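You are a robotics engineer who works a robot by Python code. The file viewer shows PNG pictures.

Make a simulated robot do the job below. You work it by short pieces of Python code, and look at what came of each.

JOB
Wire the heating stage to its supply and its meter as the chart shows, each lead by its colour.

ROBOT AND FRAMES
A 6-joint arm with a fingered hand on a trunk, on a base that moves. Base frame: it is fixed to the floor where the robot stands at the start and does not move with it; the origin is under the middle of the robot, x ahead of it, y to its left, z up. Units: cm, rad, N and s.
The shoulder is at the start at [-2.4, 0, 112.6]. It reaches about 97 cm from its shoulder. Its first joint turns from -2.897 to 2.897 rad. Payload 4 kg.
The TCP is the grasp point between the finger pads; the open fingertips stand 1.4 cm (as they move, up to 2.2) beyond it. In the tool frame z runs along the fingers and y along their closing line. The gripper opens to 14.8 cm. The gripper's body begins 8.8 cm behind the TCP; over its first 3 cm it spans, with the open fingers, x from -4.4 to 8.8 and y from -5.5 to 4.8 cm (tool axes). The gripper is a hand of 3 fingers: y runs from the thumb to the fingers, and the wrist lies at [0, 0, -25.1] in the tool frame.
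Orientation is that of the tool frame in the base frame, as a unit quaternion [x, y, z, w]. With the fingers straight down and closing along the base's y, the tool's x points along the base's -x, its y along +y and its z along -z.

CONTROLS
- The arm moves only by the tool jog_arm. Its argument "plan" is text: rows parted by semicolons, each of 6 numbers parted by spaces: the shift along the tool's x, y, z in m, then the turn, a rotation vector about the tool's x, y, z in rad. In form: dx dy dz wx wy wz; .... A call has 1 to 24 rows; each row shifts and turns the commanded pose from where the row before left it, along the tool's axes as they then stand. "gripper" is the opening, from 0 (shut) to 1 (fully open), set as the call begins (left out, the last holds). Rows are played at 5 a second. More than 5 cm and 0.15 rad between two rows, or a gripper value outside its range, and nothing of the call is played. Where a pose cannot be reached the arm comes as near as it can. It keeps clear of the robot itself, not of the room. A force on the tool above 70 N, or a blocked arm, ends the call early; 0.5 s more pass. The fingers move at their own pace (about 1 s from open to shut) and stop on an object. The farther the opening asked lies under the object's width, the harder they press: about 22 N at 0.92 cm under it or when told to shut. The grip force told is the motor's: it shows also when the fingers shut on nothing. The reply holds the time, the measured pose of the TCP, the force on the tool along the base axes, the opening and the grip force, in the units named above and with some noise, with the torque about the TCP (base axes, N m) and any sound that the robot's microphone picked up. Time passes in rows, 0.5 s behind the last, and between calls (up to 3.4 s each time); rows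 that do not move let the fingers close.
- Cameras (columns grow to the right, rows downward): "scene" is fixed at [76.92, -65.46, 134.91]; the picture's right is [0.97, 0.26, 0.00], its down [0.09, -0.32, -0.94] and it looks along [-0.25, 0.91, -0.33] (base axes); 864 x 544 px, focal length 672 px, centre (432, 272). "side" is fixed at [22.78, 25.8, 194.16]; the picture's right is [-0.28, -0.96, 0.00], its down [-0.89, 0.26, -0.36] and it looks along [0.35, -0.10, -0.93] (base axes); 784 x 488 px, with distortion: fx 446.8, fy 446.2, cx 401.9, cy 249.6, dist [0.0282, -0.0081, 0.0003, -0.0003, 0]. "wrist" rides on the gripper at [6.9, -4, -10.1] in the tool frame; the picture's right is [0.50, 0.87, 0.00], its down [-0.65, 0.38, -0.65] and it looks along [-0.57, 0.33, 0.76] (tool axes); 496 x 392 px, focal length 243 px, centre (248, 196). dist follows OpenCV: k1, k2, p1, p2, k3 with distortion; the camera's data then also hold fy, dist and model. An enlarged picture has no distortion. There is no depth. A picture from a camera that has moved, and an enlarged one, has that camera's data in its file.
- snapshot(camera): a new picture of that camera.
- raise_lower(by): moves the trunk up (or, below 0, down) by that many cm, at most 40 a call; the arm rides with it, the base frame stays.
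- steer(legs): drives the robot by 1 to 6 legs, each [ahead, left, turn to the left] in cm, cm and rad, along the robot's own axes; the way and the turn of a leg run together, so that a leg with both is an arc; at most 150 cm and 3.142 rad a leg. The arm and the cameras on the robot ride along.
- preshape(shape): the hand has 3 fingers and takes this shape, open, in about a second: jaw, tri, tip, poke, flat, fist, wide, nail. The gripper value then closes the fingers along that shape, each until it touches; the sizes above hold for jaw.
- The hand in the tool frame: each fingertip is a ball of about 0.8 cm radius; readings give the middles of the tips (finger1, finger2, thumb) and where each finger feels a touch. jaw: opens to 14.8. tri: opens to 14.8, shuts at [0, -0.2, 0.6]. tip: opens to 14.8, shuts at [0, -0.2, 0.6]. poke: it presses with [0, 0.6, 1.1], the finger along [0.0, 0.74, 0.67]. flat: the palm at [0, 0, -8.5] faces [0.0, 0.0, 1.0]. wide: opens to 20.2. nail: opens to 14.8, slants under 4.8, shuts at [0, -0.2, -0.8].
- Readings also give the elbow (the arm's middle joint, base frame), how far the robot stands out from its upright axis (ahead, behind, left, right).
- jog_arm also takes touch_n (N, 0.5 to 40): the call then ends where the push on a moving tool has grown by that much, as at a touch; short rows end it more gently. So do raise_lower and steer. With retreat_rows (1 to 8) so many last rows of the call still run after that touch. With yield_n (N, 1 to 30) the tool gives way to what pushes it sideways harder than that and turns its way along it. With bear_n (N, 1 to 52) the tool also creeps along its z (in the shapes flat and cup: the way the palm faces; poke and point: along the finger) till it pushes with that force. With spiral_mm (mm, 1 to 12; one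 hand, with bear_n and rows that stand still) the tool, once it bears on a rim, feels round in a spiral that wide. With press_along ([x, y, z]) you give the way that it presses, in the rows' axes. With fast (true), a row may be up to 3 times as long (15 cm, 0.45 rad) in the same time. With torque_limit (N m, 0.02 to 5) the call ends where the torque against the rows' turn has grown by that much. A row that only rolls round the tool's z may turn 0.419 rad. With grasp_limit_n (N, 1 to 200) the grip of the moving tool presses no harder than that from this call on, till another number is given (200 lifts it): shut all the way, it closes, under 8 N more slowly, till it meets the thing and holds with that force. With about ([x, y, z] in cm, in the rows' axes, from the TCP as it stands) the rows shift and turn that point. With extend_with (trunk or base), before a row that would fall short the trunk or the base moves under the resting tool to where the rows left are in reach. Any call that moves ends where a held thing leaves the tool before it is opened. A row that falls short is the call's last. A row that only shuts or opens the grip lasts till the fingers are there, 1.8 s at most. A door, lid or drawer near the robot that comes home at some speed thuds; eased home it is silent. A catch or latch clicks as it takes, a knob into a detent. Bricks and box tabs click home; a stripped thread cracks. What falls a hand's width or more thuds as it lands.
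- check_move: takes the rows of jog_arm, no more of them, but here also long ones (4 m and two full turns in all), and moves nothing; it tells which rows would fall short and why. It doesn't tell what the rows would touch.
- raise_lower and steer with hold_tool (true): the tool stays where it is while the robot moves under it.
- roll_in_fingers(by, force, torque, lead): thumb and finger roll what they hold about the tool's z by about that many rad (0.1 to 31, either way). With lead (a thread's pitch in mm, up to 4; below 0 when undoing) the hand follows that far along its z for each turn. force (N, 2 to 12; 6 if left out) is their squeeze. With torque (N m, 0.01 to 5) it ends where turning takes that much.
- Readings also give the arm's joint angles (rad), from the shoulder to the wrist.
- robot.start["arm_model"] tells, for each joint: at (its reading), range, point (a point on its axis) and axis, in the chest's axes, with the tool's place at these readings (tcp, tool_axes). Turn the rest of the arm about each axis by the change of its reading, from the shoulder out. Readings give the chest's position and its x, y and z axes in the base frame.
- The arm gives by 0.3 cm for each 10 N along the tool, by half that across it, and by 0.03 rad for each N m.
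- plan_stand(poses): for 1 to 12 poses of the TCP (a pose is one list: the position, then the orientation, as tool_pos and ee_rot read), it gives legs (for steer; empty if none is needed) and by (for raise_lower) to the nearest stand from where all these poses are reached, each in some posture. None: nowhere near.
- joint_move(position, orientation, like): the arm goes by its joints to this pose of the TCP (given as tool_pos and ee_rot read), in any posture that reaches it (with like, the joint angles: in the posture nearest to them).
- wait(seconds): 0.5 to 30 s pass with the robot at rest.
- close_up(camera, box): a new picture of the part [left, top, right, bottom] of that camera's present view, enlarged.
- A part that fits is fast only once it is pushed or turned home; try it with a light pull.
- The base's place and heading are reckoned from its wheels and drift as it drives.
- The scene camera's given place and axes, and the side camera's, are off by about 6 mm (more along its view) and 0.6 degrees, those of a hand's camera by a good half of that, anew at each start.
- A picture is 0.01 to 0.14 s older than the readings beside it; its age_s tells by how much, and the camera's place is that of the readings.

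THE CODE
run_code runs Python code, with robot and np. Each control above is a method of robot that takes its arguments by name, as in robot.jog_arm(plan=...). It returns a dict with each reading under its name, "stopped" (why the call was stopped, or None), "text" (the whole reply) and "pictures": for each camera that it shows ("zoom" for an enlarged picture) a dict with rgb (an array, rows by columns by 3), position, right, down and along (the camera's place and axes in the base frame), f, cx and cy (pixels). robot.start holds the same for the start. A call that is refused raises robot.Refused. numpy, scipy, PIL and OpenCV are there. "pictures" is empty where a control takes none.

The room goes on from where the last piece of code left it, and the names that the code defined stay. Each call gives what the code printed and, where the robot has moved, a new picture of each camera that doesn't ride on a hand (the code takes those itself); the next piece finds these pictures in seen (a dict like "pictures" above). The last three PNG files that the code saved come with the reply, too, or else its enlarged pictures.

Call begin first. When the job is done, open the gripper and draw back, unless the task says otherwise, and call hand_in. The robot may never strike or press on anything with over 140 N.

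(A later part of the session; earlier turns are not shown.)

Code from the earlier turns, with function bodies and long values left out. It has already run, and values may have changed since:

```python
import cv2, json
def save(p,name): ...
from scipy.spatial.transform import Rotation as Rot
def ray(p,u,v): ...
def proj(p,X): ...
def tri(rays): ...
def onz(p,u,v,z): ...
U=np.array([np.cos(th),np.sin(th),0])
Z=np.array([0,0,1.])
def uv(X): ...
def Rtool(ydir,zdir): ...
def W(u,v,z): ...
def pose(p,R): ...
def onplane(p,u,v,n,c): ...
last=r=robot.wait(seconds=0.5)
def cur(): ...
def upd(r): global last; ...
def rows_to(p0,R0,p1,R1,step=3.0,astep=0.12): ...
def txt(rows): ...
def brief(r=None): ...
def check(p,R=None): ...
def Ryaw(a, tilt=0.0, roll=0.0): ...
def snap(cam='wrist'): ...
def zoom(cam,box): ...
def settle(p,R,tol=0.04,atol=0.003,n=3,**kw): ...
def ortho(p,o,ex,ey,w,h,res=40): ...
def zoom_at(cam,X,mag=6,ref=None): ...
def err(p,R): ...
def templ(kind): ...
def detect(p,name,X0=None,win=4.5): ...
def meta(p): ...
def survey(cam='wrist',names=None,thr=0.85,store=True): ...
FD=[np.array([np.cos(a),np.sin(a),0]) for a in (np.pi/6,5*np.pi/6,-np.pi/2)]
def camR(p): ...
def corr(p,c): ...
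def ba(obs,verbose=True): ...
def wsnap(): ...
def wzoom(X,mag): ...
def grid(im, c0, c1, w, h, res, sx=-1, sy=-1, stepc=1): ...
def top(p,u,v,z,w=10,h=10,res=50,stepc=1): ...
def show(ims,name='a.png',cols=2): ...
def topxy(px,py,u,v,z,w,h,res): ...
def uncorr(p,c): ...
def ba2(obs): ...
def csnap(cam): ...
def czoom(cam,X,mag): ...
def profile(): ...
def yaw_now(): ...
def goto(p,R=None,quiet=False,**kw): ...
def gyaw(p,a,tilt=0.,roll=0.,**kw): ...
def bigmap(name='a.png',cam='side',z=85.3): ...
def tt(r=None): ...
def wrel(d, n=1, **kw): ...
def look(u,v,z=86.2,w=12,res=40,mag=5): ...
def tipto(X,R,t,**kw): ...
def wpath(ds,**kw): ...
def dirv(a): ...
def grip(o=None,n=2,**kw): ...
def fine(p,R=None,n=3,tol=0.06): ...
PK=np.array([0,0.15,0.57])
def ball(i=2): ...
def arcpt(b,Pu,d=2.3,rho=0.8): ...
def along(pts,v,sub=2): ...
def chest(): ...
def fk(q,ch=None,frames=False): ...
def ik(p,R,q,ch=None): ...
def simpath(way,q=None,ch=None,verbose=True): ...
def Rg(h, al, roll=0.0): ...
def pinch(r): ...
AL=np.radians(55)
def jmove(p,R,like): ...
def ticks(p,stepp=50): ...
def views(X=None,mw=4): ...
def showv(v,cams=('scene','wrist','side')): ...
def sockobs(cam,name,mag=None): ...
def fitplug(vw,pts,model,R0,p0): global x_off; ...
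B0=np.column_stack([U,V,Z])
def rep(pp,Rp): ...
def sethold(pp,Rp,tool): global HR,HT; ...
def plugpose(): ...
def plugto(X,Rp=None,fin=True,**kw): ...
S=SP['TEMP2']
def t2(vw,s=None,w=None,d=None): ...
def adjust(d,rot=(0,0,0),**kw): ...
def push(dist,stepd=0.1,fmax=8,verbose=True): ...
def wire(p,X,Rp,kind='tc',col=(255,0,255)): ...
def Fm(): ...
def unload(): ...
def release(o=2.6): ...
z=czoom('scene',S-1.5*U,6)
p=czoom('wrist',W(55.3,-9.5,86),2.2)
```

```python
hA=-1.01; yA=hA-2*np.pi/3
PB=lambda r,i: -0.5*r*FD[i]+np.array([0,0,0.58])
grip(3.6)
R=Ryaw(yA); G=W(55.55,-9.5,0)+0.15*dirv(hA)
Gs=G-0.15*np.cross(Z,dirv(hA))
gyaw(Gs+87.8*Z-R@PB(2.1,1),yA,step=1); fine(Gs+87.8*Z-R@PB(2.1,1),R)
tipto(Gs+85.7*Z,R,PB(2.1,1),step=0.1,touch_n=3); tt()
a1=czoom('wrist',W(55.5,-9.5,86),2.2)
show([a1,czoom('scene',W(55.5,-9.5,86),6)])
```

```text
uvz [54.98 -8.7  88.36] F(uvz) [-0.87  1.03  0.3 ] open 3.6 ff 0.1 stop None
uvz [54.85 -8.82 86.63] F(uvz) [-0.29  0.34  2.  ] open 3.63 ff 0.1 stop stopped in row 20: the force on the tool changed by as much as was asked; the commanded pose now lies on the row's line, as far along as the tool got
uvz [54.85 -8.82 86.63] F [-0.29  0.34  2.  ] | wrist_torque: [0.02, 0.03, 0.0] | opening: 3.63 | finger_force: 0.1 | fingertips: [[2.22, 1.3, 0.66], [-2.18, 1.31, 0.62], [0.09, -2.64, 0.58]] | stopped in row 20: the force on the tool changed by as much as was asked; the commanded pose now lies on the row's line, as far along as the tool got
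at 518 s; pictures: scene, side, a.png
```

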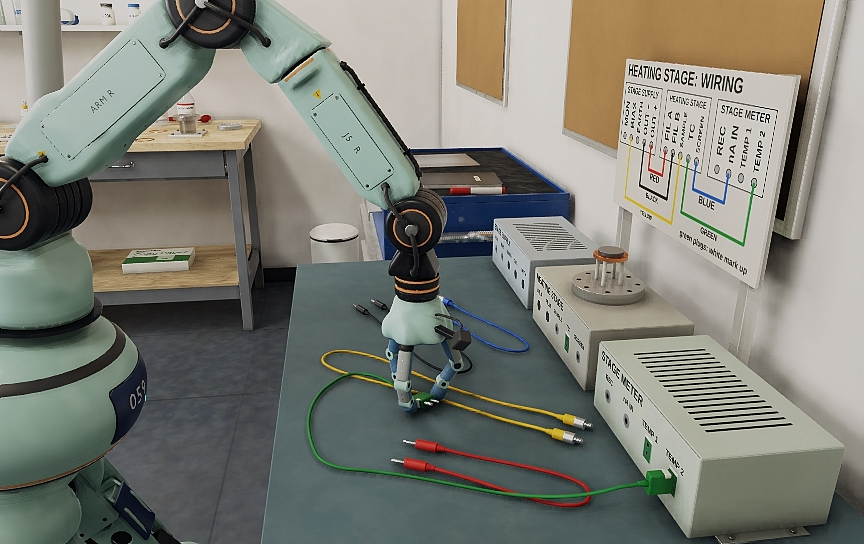

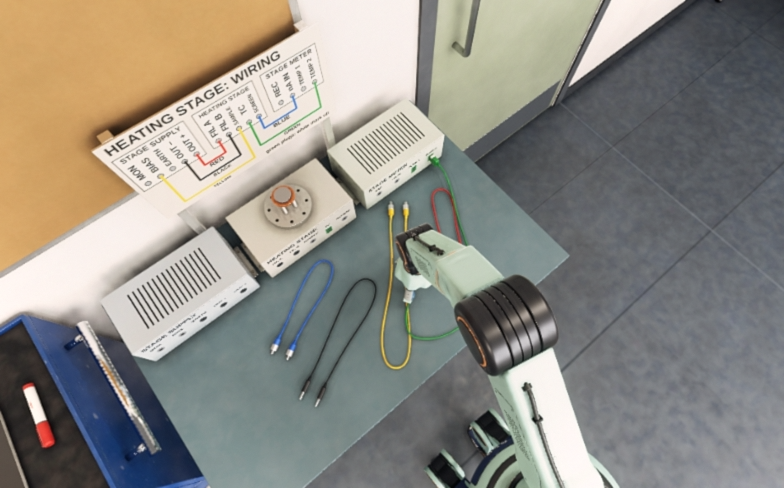

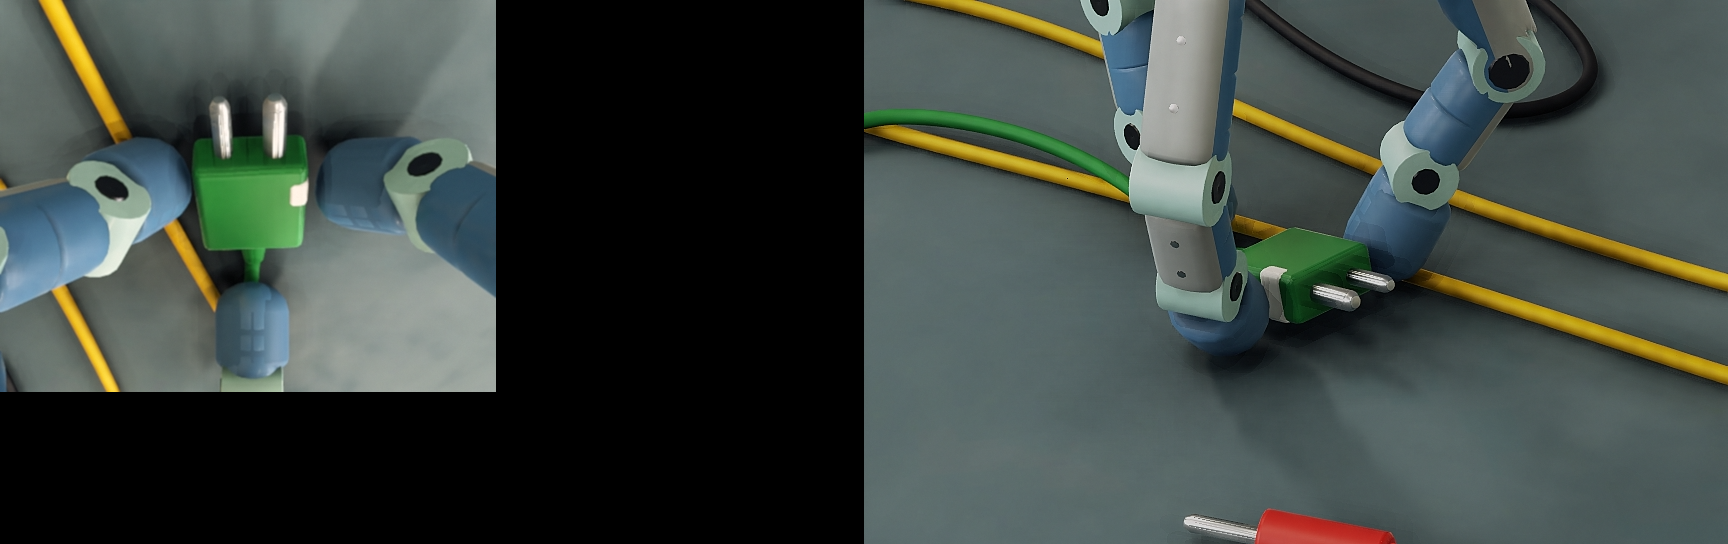

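```python
wrel((0.1,0.06,0.1),2)
grip(2.7,2); grip(2.3,2); tt()
wrel((0,0,0.6),3); grip(1.95,2); wrel((0,0,3),5); tt()
show([czoom('wrist',cur()[0],2.2),czoom('scene',cur()[0],5)])
```

```text
uvz [55.   -8.86 86.94] F [ 0.05  0.12 -0.08] | wrist_torque: [0.01, -0.02, -0.01] | opening: 2.7 | finger_force: 8.9 | fingertips: [[1.59, 1.22, 0.57], [-1.38, 0.74, 0.45], [0.06, -1.96, 0.48]] | touch: [[1.42, 0.68, 0.56], [-1.05, 0.86, 1.25], [0.32, -1.5, 0.49]]
uvz [54.85 -8.73 90.27] F [ 0.75  0.22 -1.  ] | wrist_torque: [0.01, -0.03, -0.01] | opening: 2.72 | finger_force: 13.0 | fingertips: [[1.6, 1.22, 0.51], [-1.24, 0.83, 0.32], [-0.02, -2.03, 0.52]] | touch: [[1.42, 0.72, 0.5], [-1.07, 0.86, 1.34], [0.13, -1.48, 0.57]]
at 524 s; pictures: scene, side, a.png
```

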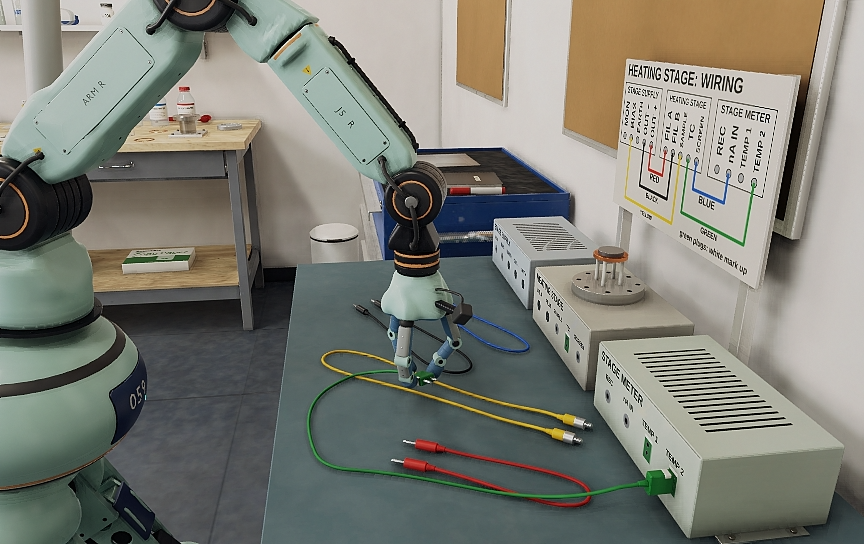

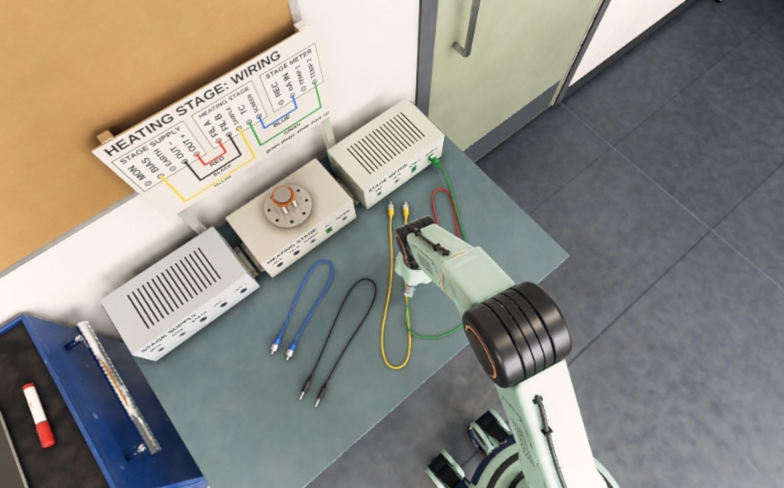

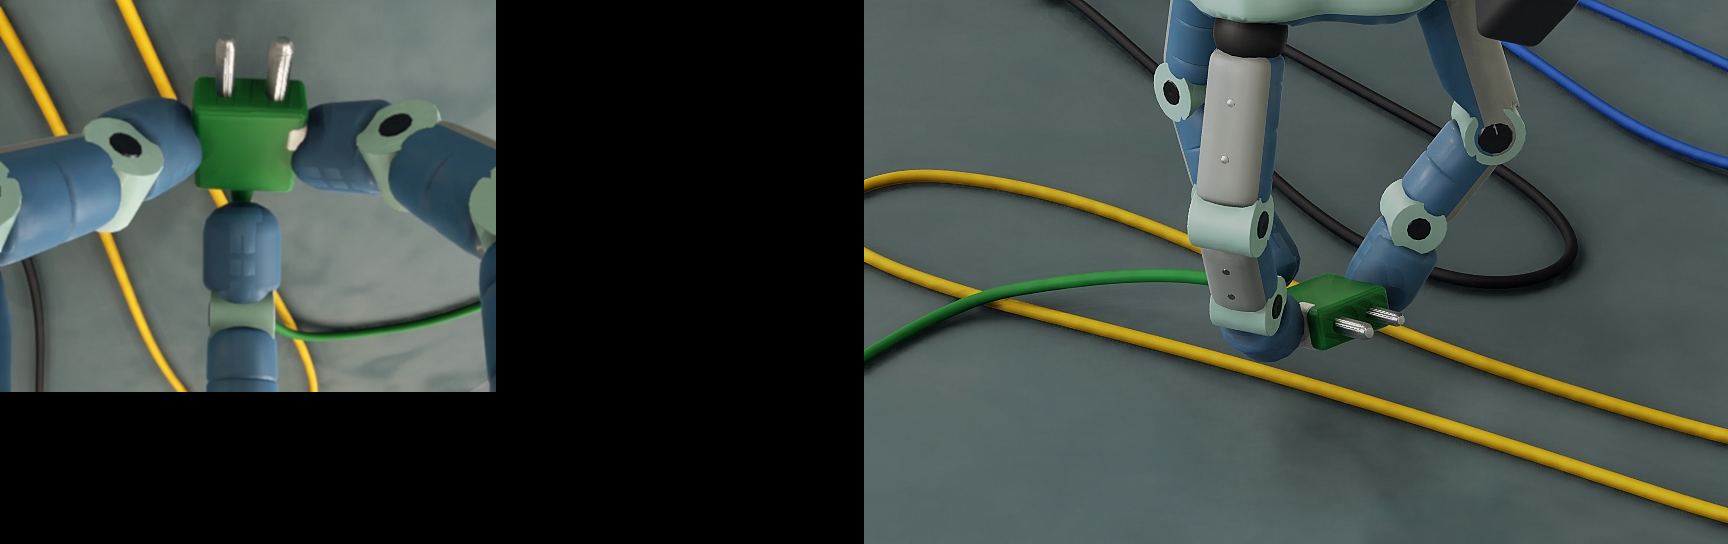

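```python
def carryB(u,v,z,hdeg,tilt=0.,**kw):
    y=np.radians(hdeg)-2*np.pi/3; R=Ryaw(y)
    if tilt: R=Rot.from_rotvec(np.cross(Z,dirv(np.radians(hdeg)))*tilt).as_matrix()@R
    return tipto(W(u,v,z),R,PB(2.0,1),step=1.5,astep=0.08,**kw)
for w in [(57,-6,102,-40),(58,2,108,10),(56,12,110,70),(50,16,108,130)]:
    r=carryB(*w)
    if r['stopped']: break
tt(); print(last['joint angles'])
```

```text
uvz [ 56.55  -5.42 102.76] F(uvz) [ 0.91 -0.17  0.4 ] open 2.72 ff 12.7 stop None
uvz [ 56.64   1.95 108.57] F(uvz) [-0.04 -0.09  0.2 ] open 2.72 ff 12.8 stop None
uvz [ 56.03  11.01 110.55] F(uvz) [ 0.17 -0.62  0.4 ] open 2.72 ff 12.8 stop None
uvz [ 50.36  15.27 108.54] F(uvz) [ 0.56  0.3  -0.4 ] open 2.72 ff 12.6 stop None
uvz [ 50.36  15.27 108.54] F [ 0.56  0.3  -0.4 ] | wrist_torque: [0.0, 0.04, 0.01] | opening: 2.72 | finger_force: 12.6 | fingertips: [[1.6, 1.22, 0.51], [-1.24, 0.83, 0.32], [-0.02, -2.03, 0.52]] | touch: [[1.41, 0.7, 0.5], [-1.07, 0.77, 1.24], [0.2, -1.49, 0.46]]
[-0.288, 0.225, 0.0, 1.747, -0.042, 1.058, 0.127]
at 535 s; pictures: scene, side
```

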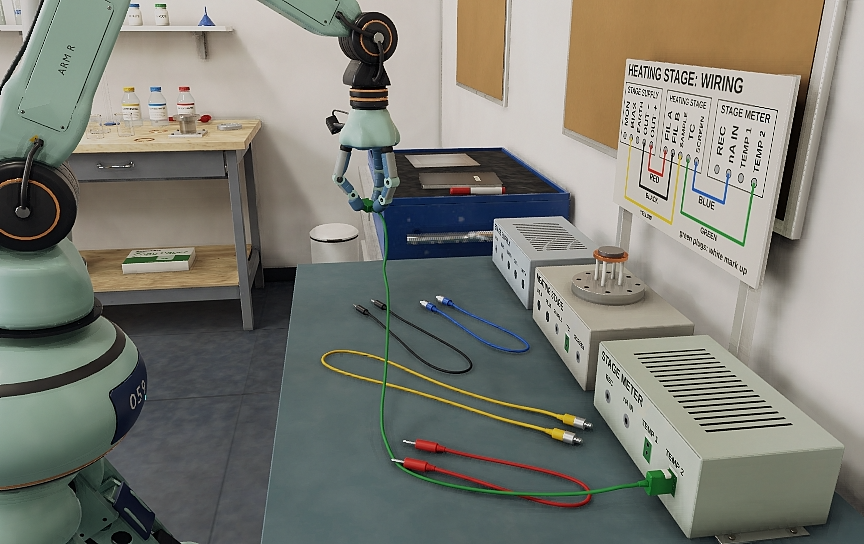

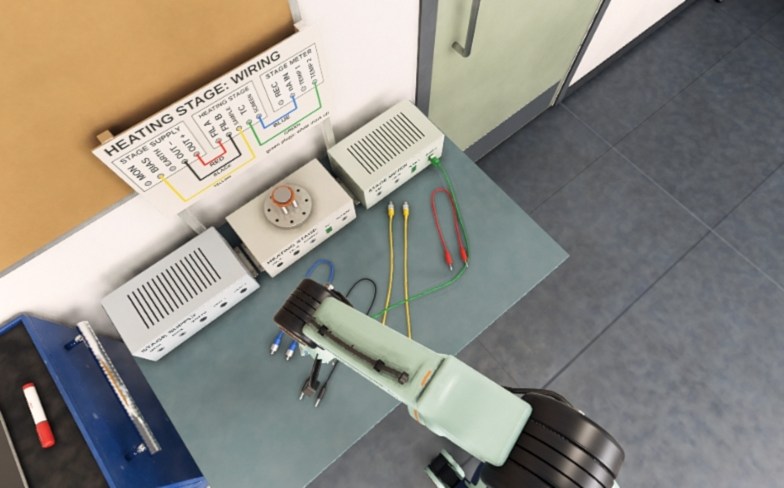

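```python
for w in [(56,20,116,150),(52,20,112,195),(46,16,102,235)]:
    r=carryB(*w)
    if r['stopped']: break
tt(); print(last['joint angles'])
```

```text
uvz [ 57.01  19.49 116.8 ] F(uvz) [-0.24  0.21 -0.9 ] open 2.7 ff 12.4 stop None
uvz [ 52.95  20.15 112.48] F(uvz) [-1.01  0.43  0.  ] open 2.7 ff 12.3 stop None
uvz [ 46.5   16.96 102.51] F(uvz) [0.59 0.62 0.1 ] open 2.71 ff 12.9 stop None
uvz [ 46.5   16.96 102.51] F [0.59 0.62 0.1 ] | wrist_torque: [0.02, -0.01, -0.01] | opening: 2.71 | finger_force: 12.9 | fingertips: [[1.6, 1.22, 0.51], [-1.34, 0.67, 0.44], [-0.02, -2.03, 0.52]] | touch: [[1.48, 0.69, 0.49], [-1.06, 0.7, 1.18], [0.2, -1.48, 0.48]]
[-0.342, 0.229, 0.0, 1.944, -0.051, 0.855, -1.641]
at 542 s; pictures: scene, side
```

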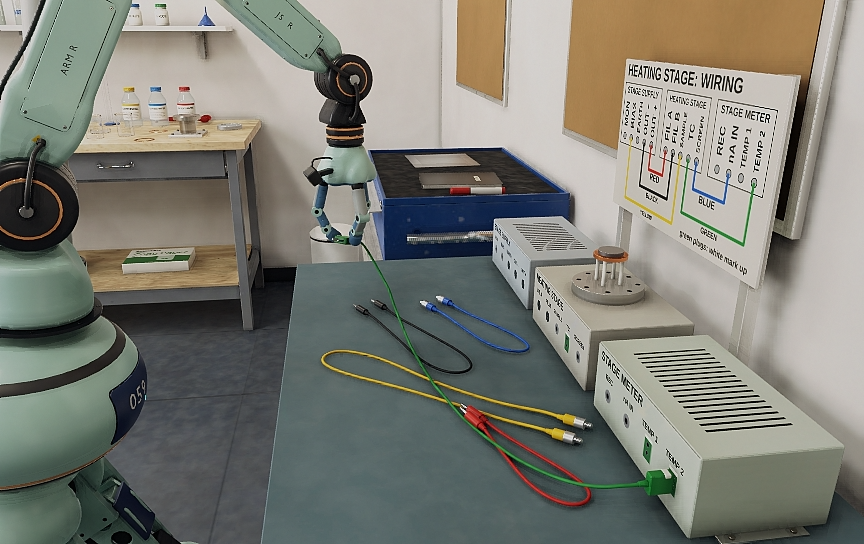

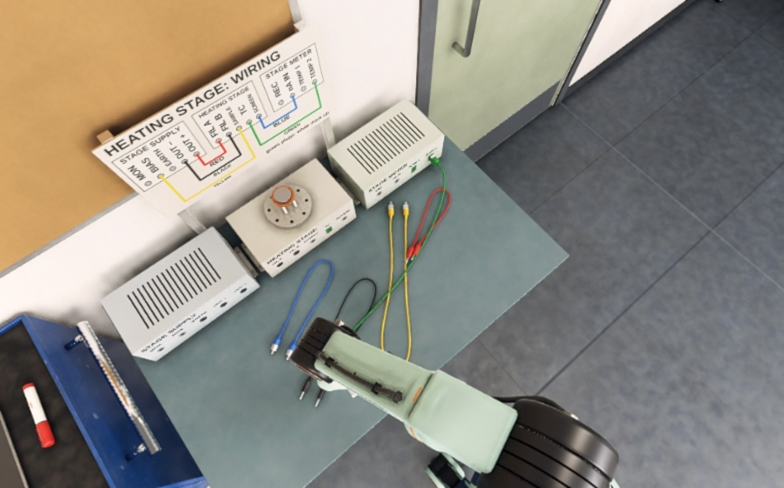

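```python
for w in [(42,8,94,250),(39.5,-3,89.5,258),(38.5,-12,88,260)]:
    r=carryB(*w)
    if r['stopped']: break
tt(); print(last['joint angles'])
p=csnap('wrist')
show([top(p,38,-14,85,14,14,38),czoom('scene',W(38,-12,87),4)])
```

```text
uvz [42.53  8.89 94.76] F(uvz) [ 0.92  0.37 -0.9 ] open 2.71 ff 13.0 stop None
uvz [39.58 -1.92 90.07] F(uvz) [ 0.43 -0.51 -0.6 ] open 2.71 ff 12.4 stop None
uvz [ 38.77 -11.16  88.57] F(uvz) [-0.72  0.85 -0.3 ] open 2.71 ff 12.2 stop None
uvz [ 38.77 -11.16  88.57] F [-0.72  0.85 -0.3 ] | wrist_torque: [0.01, 0.01, -0.02] | opening: 2.71 | finger_force: 12.2 | fingertips: [[1.54, 1.13, 0.57], [-1.34, 0.67, 0.44], [-0.02, -2.03, 0.52]] | touch: [[1.41, 0.71, 0.54], [-1.1, 0.66, 1.21], [0.16, -1.45, 0.46]]
[0.377, 0.389, 0.0, 2.271, 0.112, 0.368, -2.927]
at 548 s; pictures: scene, side, a.png
```

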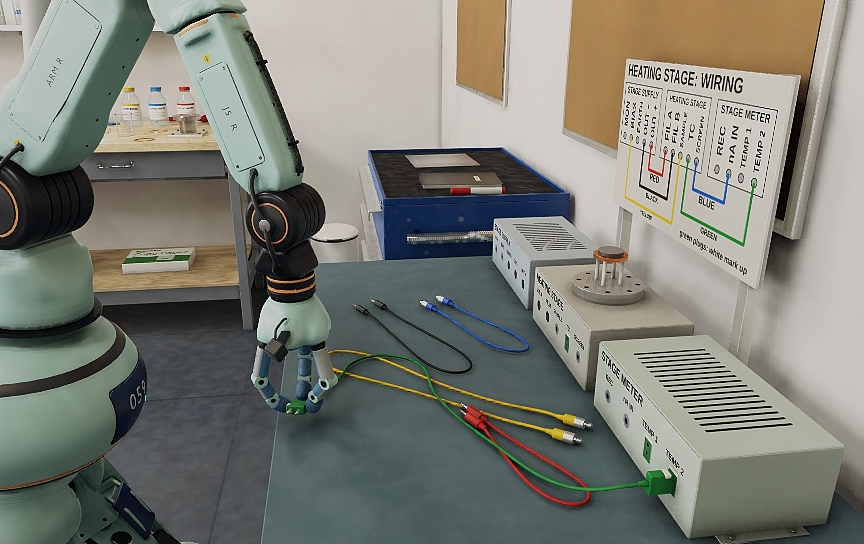

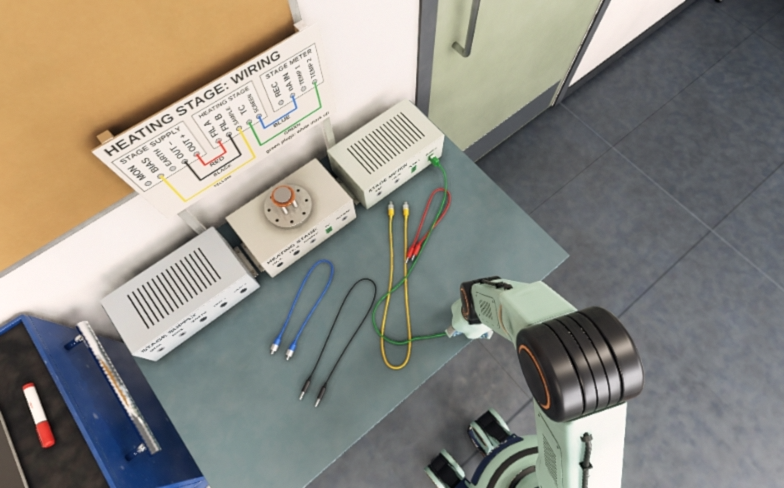

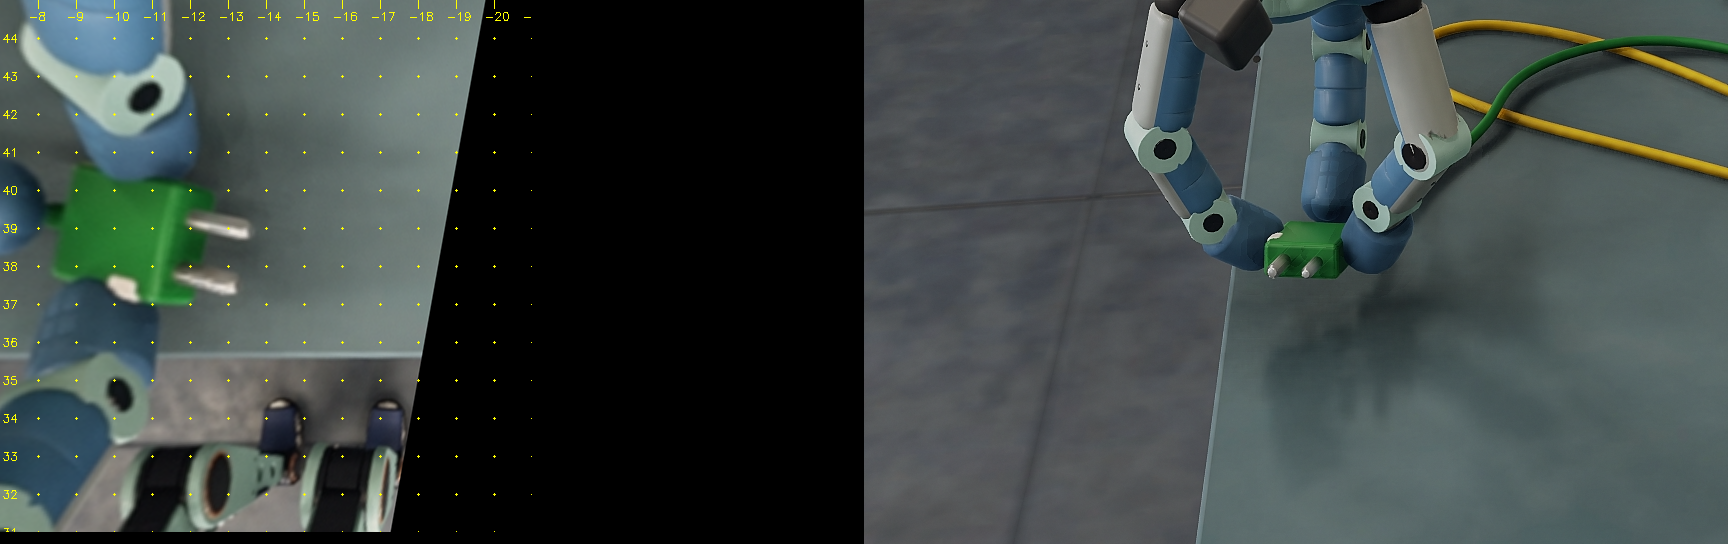

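```python
def RB(hdeg,tilt):
    R=Ryaw(np.radians(hdeg)-2*np.pi/3); return Rot.from_rotvec(np.cross(Z,dirv(np.radians(hdeg)))*tilt).as_matrix()@R
R=RB(258,0.25); print(uv(R[:,2]))
q,ok=simpath([(W(37.6,-12,87)-R@PB(2,1),R),(W(37.6,-12,85.9)-R@PB(2,1),R)])
if ok:
    carryB(37.6,-12,87,258,0.25)
    tipto(W(37.6,-12,85.6),R,PB(2,1),step=0.1,touch_n=2.5); tt()
    a1=czoom('scene',W(37.6,-12,86),6)
    grip(3.0,2); grip(3.8,3); grip(4.6,3); tt()
    wrel((0,0,4),8); grip(9)
    show([a1,czoom('scene',W(37.6,-12,86),6),top(czoom('wrist',W(37.6,-12,86),2),37.6,-12,86.2,8,8,64),top(czoom('scene',W(37.6,-12,86),6),37.6,-12,86.2,8,8,64)])
```

```text
[ 0.05  0.24 -0.97]
[ 37.77 -11.19  87.81] q [ 0.55  0.45  2.25  0.63  0.52 -3.55] maxstep 0.26 min|q6| 0.40 {6}
[ 37.77 -11.19  86.71] q [ 0.55  0.48  2.24  0.66  0.5  -3.58] maxstep 0.02 min|q6| 0.50 {6}
at 548 s; pictures: none, as the robot has not moved
```

```python
R=RB(259,0)
carryB(37.6,-12,87,259)
tipto(W(37.6,-12,85.8),R,PB(2,1),step=0.1,touch_n=2.5); tt()
a1=czoom('scene',W(37.6,-12,86),6)
grip(3.0,2); grip(3.8,3); grip(4.6,3); tt()
wrel((0,0,1.5),8); wrel((0,0,2.5),3); grip(9)
show([a1,czoom('scene',W(37.6,-12,86),6),top(czoom('wrist',W(37.6,-12,86),2),37.6,-12,86.2,8,8,64),top(czoom('scene',W(37.6,-12,86),6),37.6,-12,86.2,8,8,64)])
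```

```text
uvz [ 37.87 -11.04  87.56] F(uvz) [0.25 0.33 0.1 ] open 2.7 ff 12.8 stop None
uvz [ 37.65 -10.95  86.73] F(uvz) [-0.55 -0.52  0.5 ] open 2.62 ff 15.0 stop stopped in row 11: the force on the tool changed by as much as was asked; the commanded pose now lies on the row's line, as far along as the tool got
uvz [ 37.65 -10.95  86.73] F [-0.55 -0.52  0.5 ] | wrist_torque: [0.02, 0.0, -0.02] | opening: 2.62 | finger_force: 15.0 | fingertips: [[1.5, 1.2, 0.49], [-1.34, 0.67, 0.44], [0.01, -1.88, 0.47]] | touch: [[1.34, 0.78, 0.48], [-1.01, 0.8, 1.29], [0.22, -1.54, 0.48]] | stopped in row 11: the force on the tool changed by as much as was asked; the commanded pose now lies on the row's line, as far along as the tool got
uvz [ 37.77 -10.92  86.75] F [-0.21 -0.03  2.72] | wrist_torque: [0.04, 0.0, -0.01] | opening: 4.53 | finger_force: 0.1 | fingertips: [[2.68, 1.49, 0.58], [-2.68, 1.54, 0.65], [0.01, -3.06, 0.58]]
at 559 s; pictures: scene, side, a.png
```

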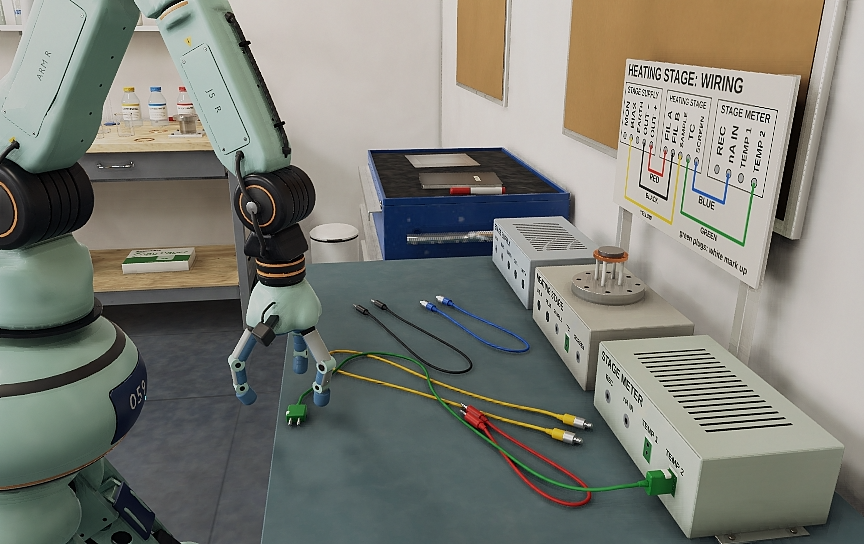

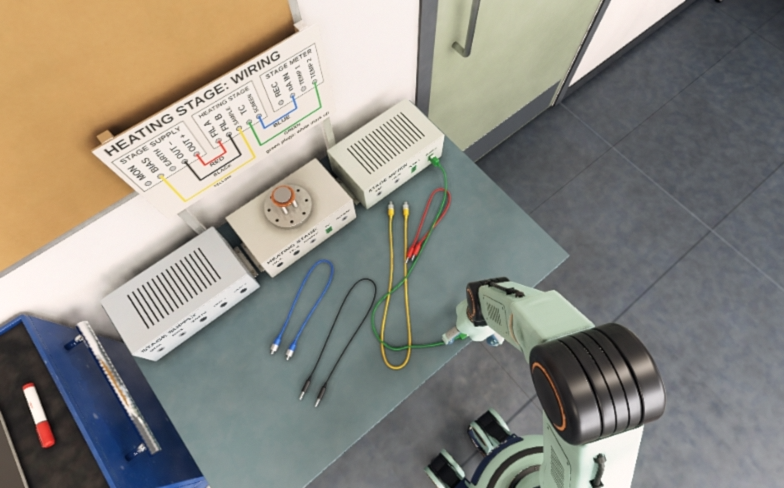

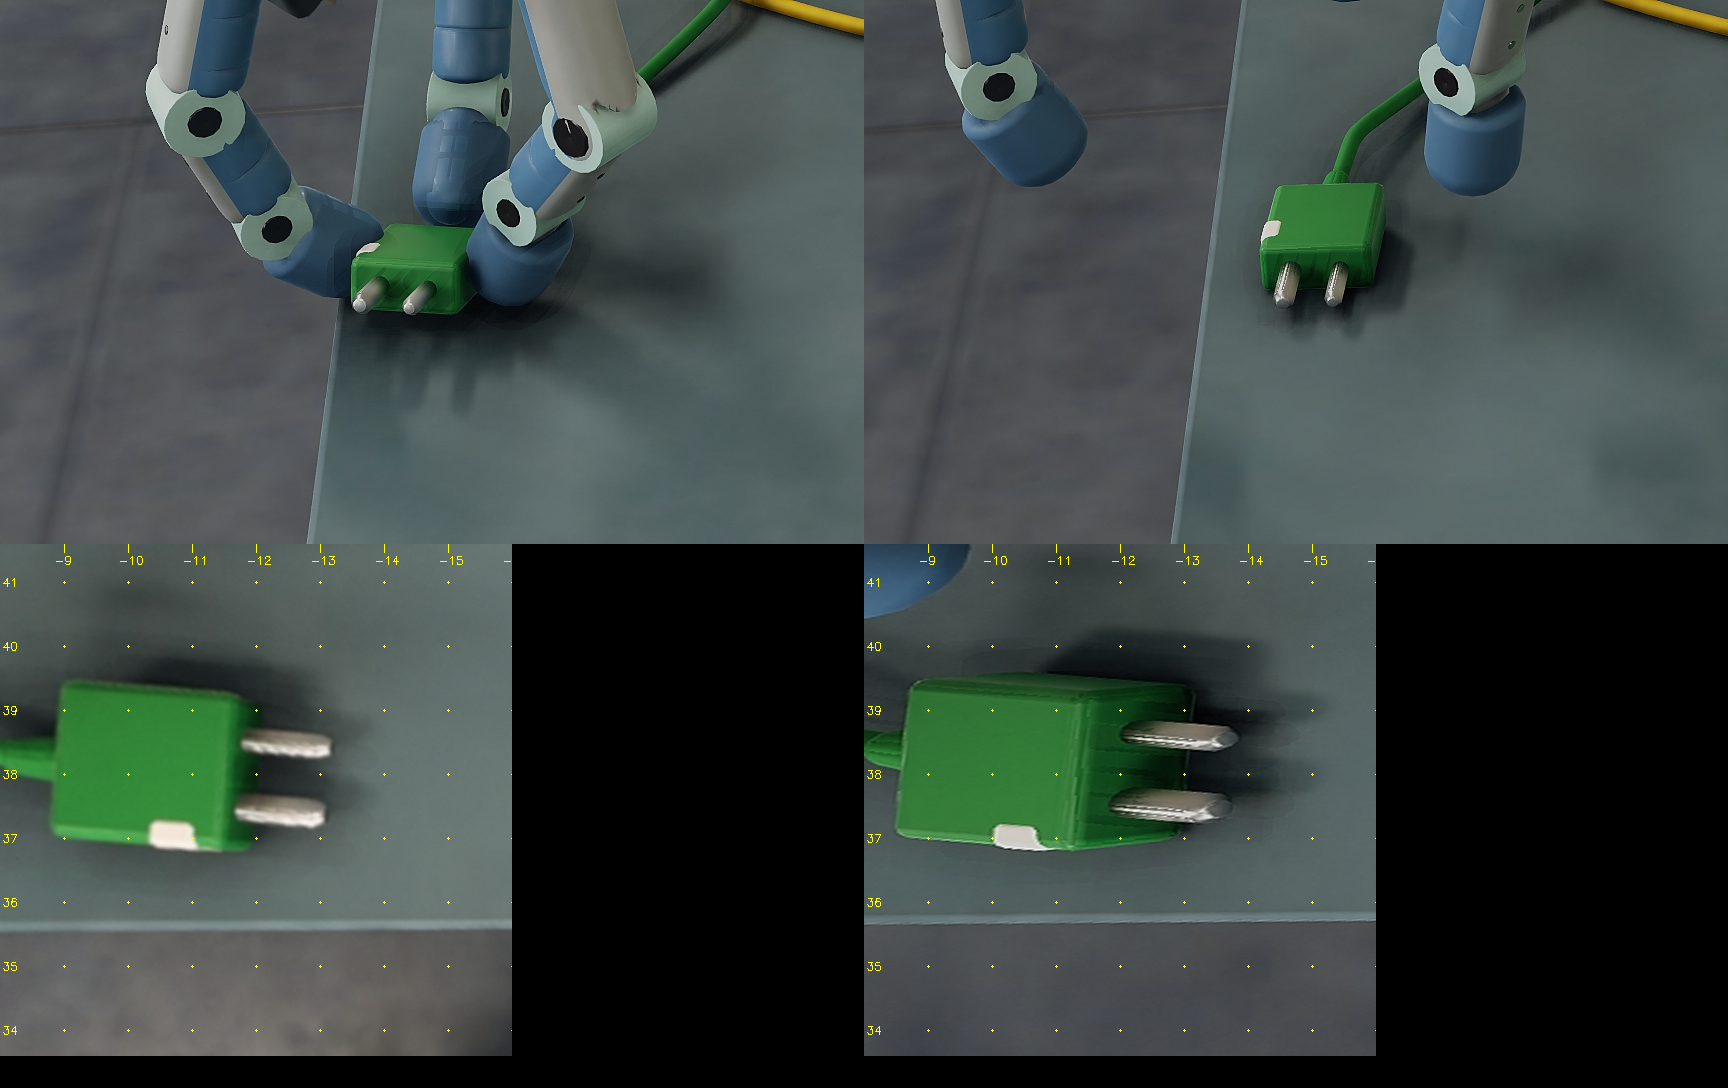

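```python
wrel((2,0,3),2)
gyaw(W(41,-10,94),-1.62); upd(robot.preshape(shape='poke'))
R=Ryaw(-1.62)
tipto(W(40.8,-9.6,88.5),R,PK,step=1)
tipto(W(40.7,-9.6,86.15),R,PK,step=0.4,touch_n=3)
ims=[]
for u in (39.6,38.9,38.5):
    tipto(W(u,-9.65,86.15),R,PK,step=0.12); ims.append(top(czoom('scene',W(36.5,-11,86),6),36.5,-11,85,8,8,64))
show(ims,cols=3)
```

```text
uvz [ 40.45 -10.53  93.86] F(uvz) [ 0.34  1.05 -0.1 ] open 8.98 ff 0.1 stop None
uvz [40.97 -9.86 94.21] F(uvz) [-0.43  0.51  0.1 ] open 8.98 ff 0.1 stop None
uvz [40.83 -9.43 88.99] F(uvz) [-0.54  0.01  0.2 ] open 0.01 ff 0.1 stop None
uvz [40.76 -9.77 86.61] F(uvz) [ 1.09  0.51 -0.1 ] open 0.01 ff 0.1 stop None
uvz [39.38 -9.31 86.86] F(uvz) [ 0.14 -0.17  1.  ] open 0.01 ff 0.1 stop None
uvz [38.99 -9.54 86.68] F(uvz) [-0.2  0.3 -0.3] open 0.01 ff 0.1 stop None
uvz [38.53 -9.51 86.5 ] F(uvz) [-0.25 -0.33  0.6 ] open 0.01 ff 0.1 stop None
at 577 s; pictures: scene, side, a.png
```

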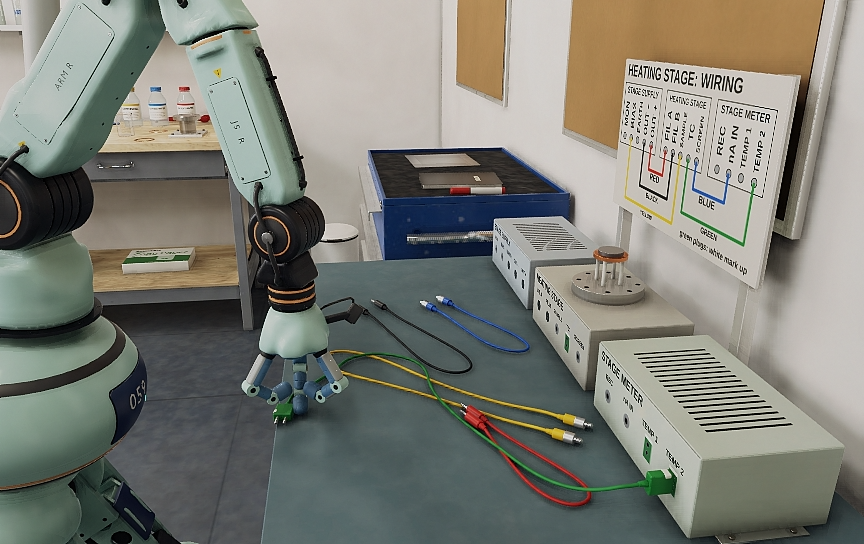

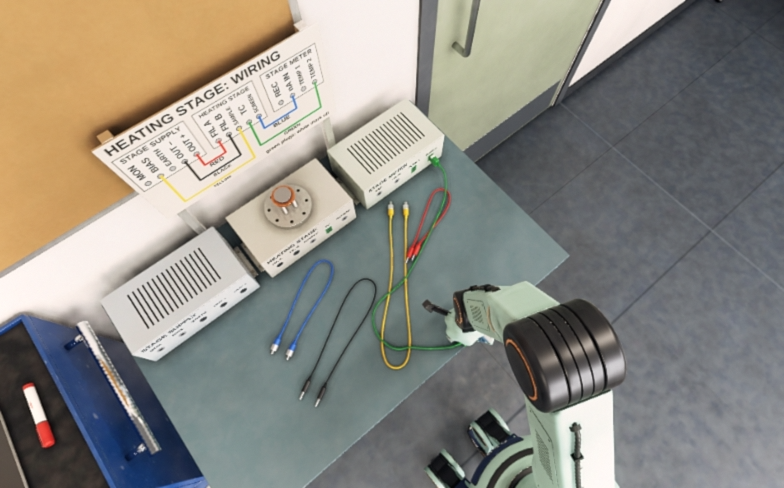

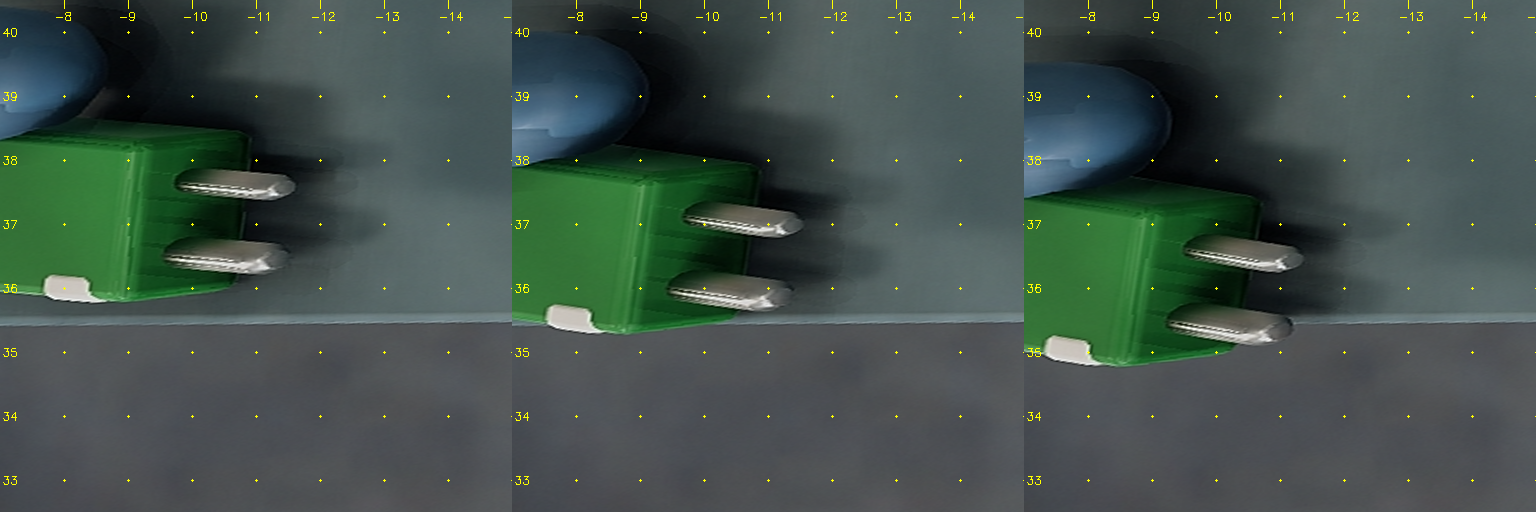

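```python
wrel((0.3,0,0.1),2); wrel((0,0.7,0),2)
ims=[]
for d in (0.5,0.2):
    wrel((-d,0,0),5); brief(); ims.append(top(czoom('scene',W(36.5,-9,86),6),36.5,-9,85,8,8,64))
wrel((0.6,0,0),2); wrel((0,0,4),4)
ims.append(top(czoom('scene',W(36.5,-9,86),6),36.5,-9,85,8,8,64))
ims.append(top(czoom('wrist',W(36.5,-9,86),2),36.5,-9,86.2,8,8,64))
show(ims)
R=Ryaw(-0.13,0.25)
simpath([(W(36,-9,92),Ryaw(-0.13)),(W(32.4,-9,90),R),(W(32.4,-9,84.4),R),(W(37.5,-9,87.6),R)])
```

```text
uvz [38.39 -8.73 86.73] F(uvz) [-0.38  0.38 -0.5 ] open 0.01 ff 0.2 stop None
uvz [38.16 -8.89 86.85] F(uvz) [ 0.43 -0.51  0.7 ] open 0.01 ff 0.0 stop None
[36. -9. 92.] q [ 0.36  0.24  2.37  0.11  0.42 -0.33] maxstep 0.09 min|q6| 0.41 
[32.4 -9.  90. ] q [ 0.47  0.21  2.66  2.07  0.15 -2.39] maxstep 1.32 min|q6| 0.14 {3}
[32.4 -9.  84.4] q [ 0.45  0.44  2.65  2.71  0.32 -3.03] maxstep 0.45 min|q6| 0.23 {3, 6}
[37.5 -9.  87.6] q [ 0.38  0.34  2.52  2.19  0.13 -2.43] maxstep 0.30 min|q6| 0.13 {3}
at 582 s; pictures: scene, side, a.png
```

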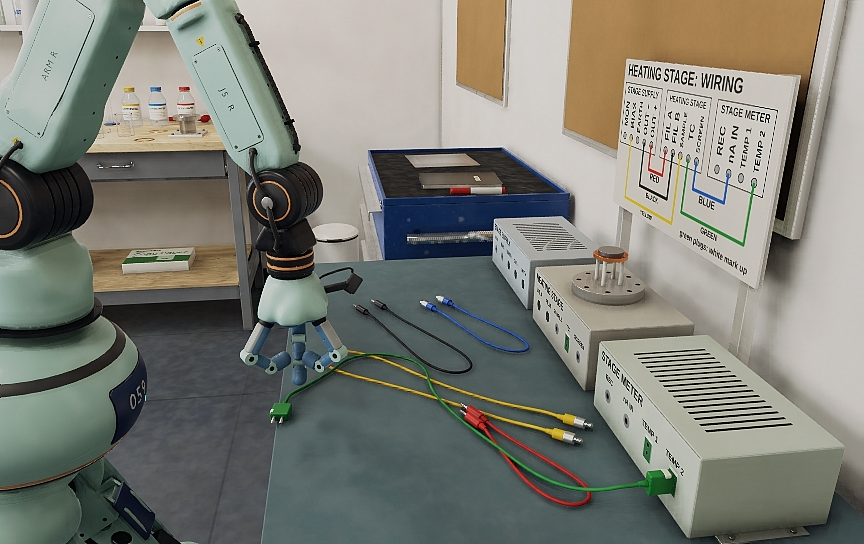

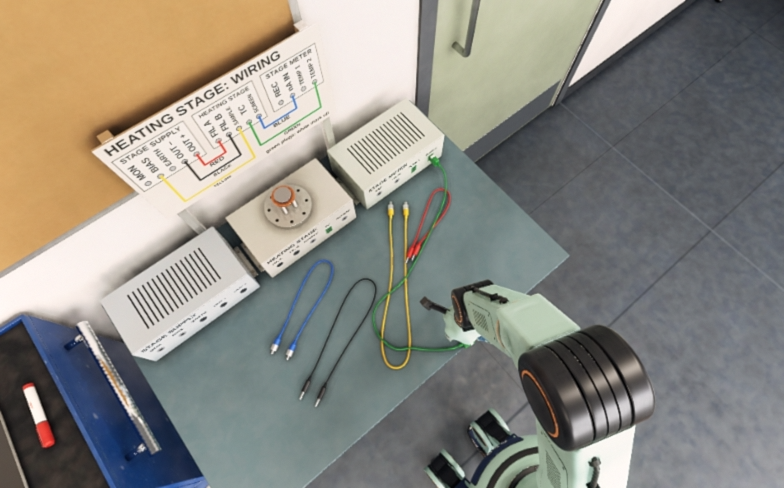

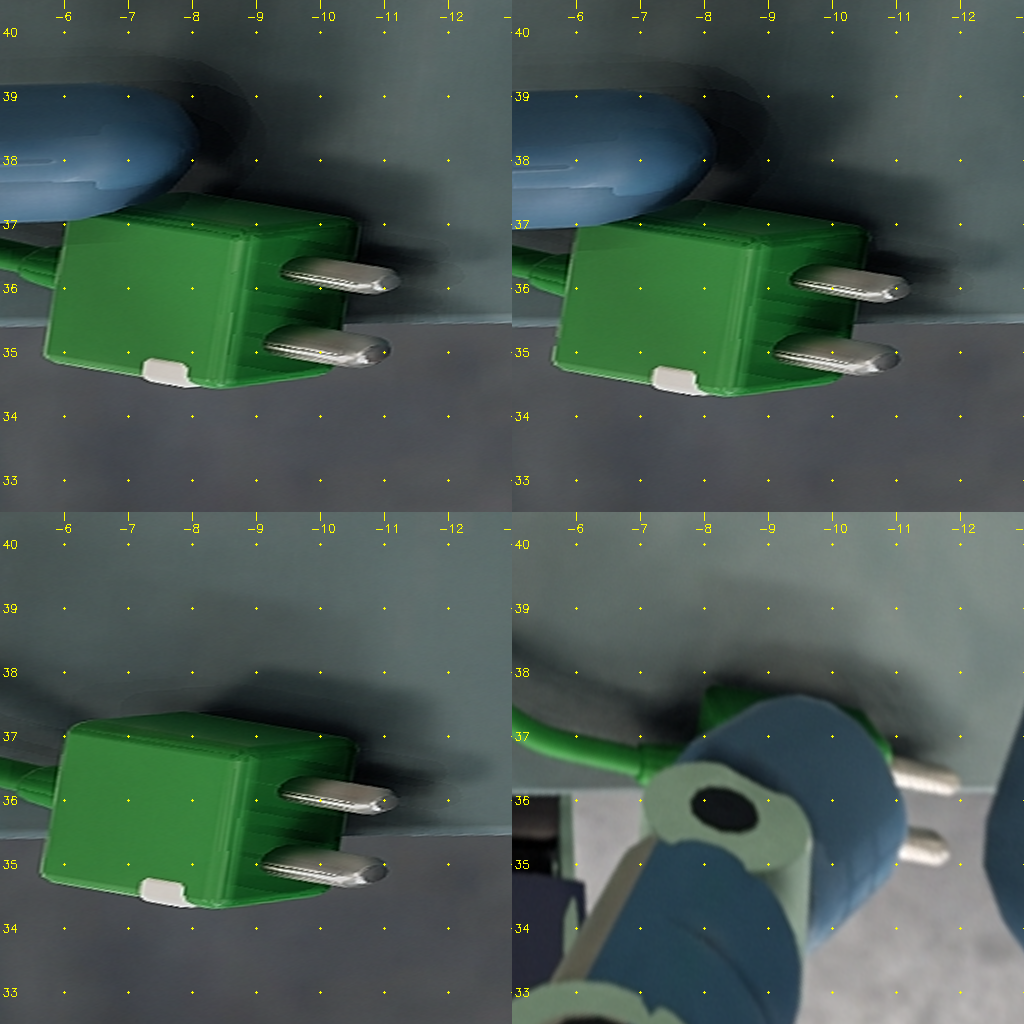

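```python
wrel((3,0,6),3); upd(robot.preshape(shape='jaw')); grip(5.0); print(last['fingertips'])
gyaw(W(48,-16,112),-0.8)
jmove(W(48,-20,108),Rg(-1.2,AL),[0.2,0.16,0,2.24,1.5,-0.7,0.3])
NB=np.array(last['fingertips'][1]); NB=np.linalg.norm(NB[:2])*FD[1]+np.array([0,0,0.58])
hA=-1.72; RS=Rg(hA,AL,np.radians(30))
way=[(W(34,-9,94)-RS@NB,RS),(W(33,-9.5,83.85)-RS@NB,RS),(W(37.5,-9.5,87)-RS@NB,RS),(W(38.5,-9,87.5),Rg(hA,AL))]
simpath(way)
for i in range(3): print(uv(RS@(3.3*FD[i]+np.array([0,0,.58])-NB)))
print(uv(RS@(np.array([0,0,-25])-NB)))
```

```text
[[2.74, 1.72, 0.59], [-2.84, 1.6, 0.58], [-0.04, -3.37, 0.66]]
uvz [ 48.2  -16.08 112.06] F(uvz) [0.  0.  0.1] open 4.96 ff 0.0 stop None
target q [ 0.1   0.15  2.26  1.61 -0.8   0.27] 2.5280278570732462e-05
uvz [ 47.98 -20.09 108.09] F(uvz) [-0.28  0.12  0.7 ] open 4.96 ff 0.0 stop None
[0.099, 0.152, 0.0, 2.262, 1.6, -0.806, 0.283]
[35.57 -9.73 96.93] q [-0.31  0.42  2.53  1.72 -1.1   1.59] maxstep 0.16 min|q6| 0.85 
[ 34.57 -10.23  86.78] q [-0.29  0.78  2.47  1.54 -1.08  1.92] maxstep 0.08 min|q6| 1.08 
[ 39.07 -10.23  89.93] q [-0.26  0.67  2.39  1.61 -1.08  1.7 ] maxstep 0.11 min|q6| 1.08 
[38.5 -9.  87.5] q [-0.22  0.72  2.18  2.   -1.03  0.93] maxstep 0.13 min|q6| 1.02 
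[ 0.05 -2.89  4.98]
[ 0.03 -0.02  0.04]
[ 4.92 -0.76  2.9 ]
[-2.47 20.59 15.35]
at 592 s; pictures: scene, side
```

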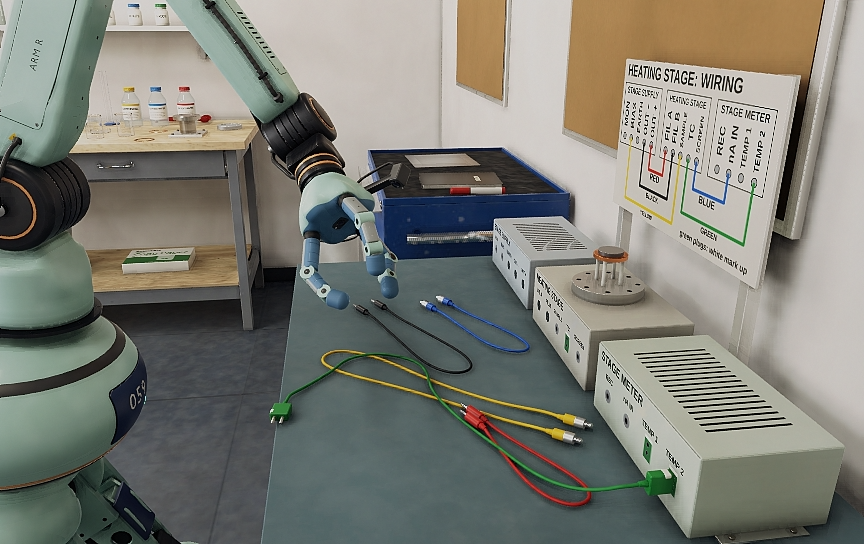

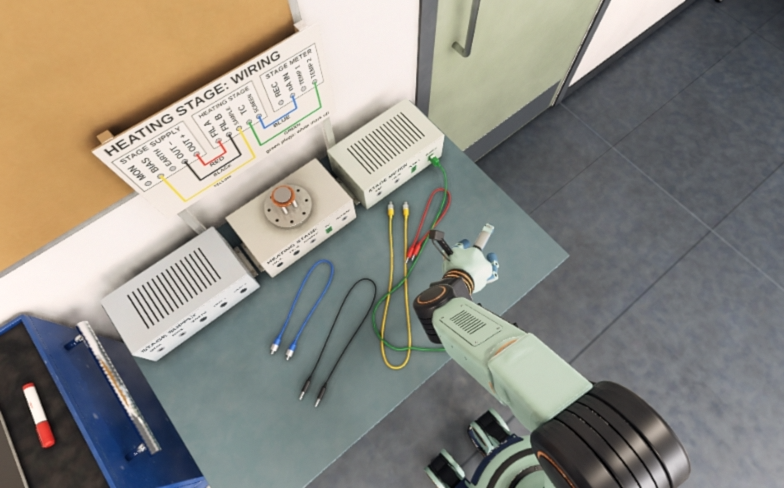

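```python
def nball():
    p,R0=cur(); return uv(p+R0@NB)
tipto(W(34,-9.6,92),RS,NB,step=2,astep=0.08)
tipto(W(33.5,-9.6,87),RS,NB,step=1); fine(W(33.5,-9.6,87)-RS@NB,RS)
a0=czoom('scene',W(36,-9,87),6)
tipto(W(33.5,-9.6,83.85),RS,NB,step=0.3,touch_n=3); print(nball())
tipto(W(34.5,-9.6,83.85),RS,NB,step=0.15,touch_n=3); print(nball()); tt()
show([a0,czoom('scene',W(36,-9,86),6),czoom('wrist',W(36,-9,86),2)])
```

```text
uvz [ 35.5  -10.38  94.86] F(uvz) [-0.33 -0.51  0.  ] open 4.96 ff 0.1 stop None
uvz [ 35.24 -10.26  89.96] F(uvz) [-0.03  0.45  0.7 ] open 4.96 ff 0.0 stop None
uvz [ 35.05 -10.2   86.83] F(uvz) [-0.21  0.53 -0.6 ] open 4.96 ff 0.1 stop None
[33.48 -9.47 83.9 ]
uvz [ 36.06 -10.39  86.44] F(uvz) [-0.05  0.13 -0.5 ] open 4.96 ff 0.0 stop None
[34.48 -9.66 83.51]
uvz [ 36.06 -10.39  86.44] F [-0.05  0.13 -0.5 ] | wrist_torque: [-0.01, 0.01, -0.01] | opening: 4.96 | finger_force: 0.0 | fingertips: [[2.97, 1.6, 0.63], [-2.93, 1.63, 0.6], [-0.04, -3.37, 0.66]]
at 602 s; pictures: scene, side, a.png
```

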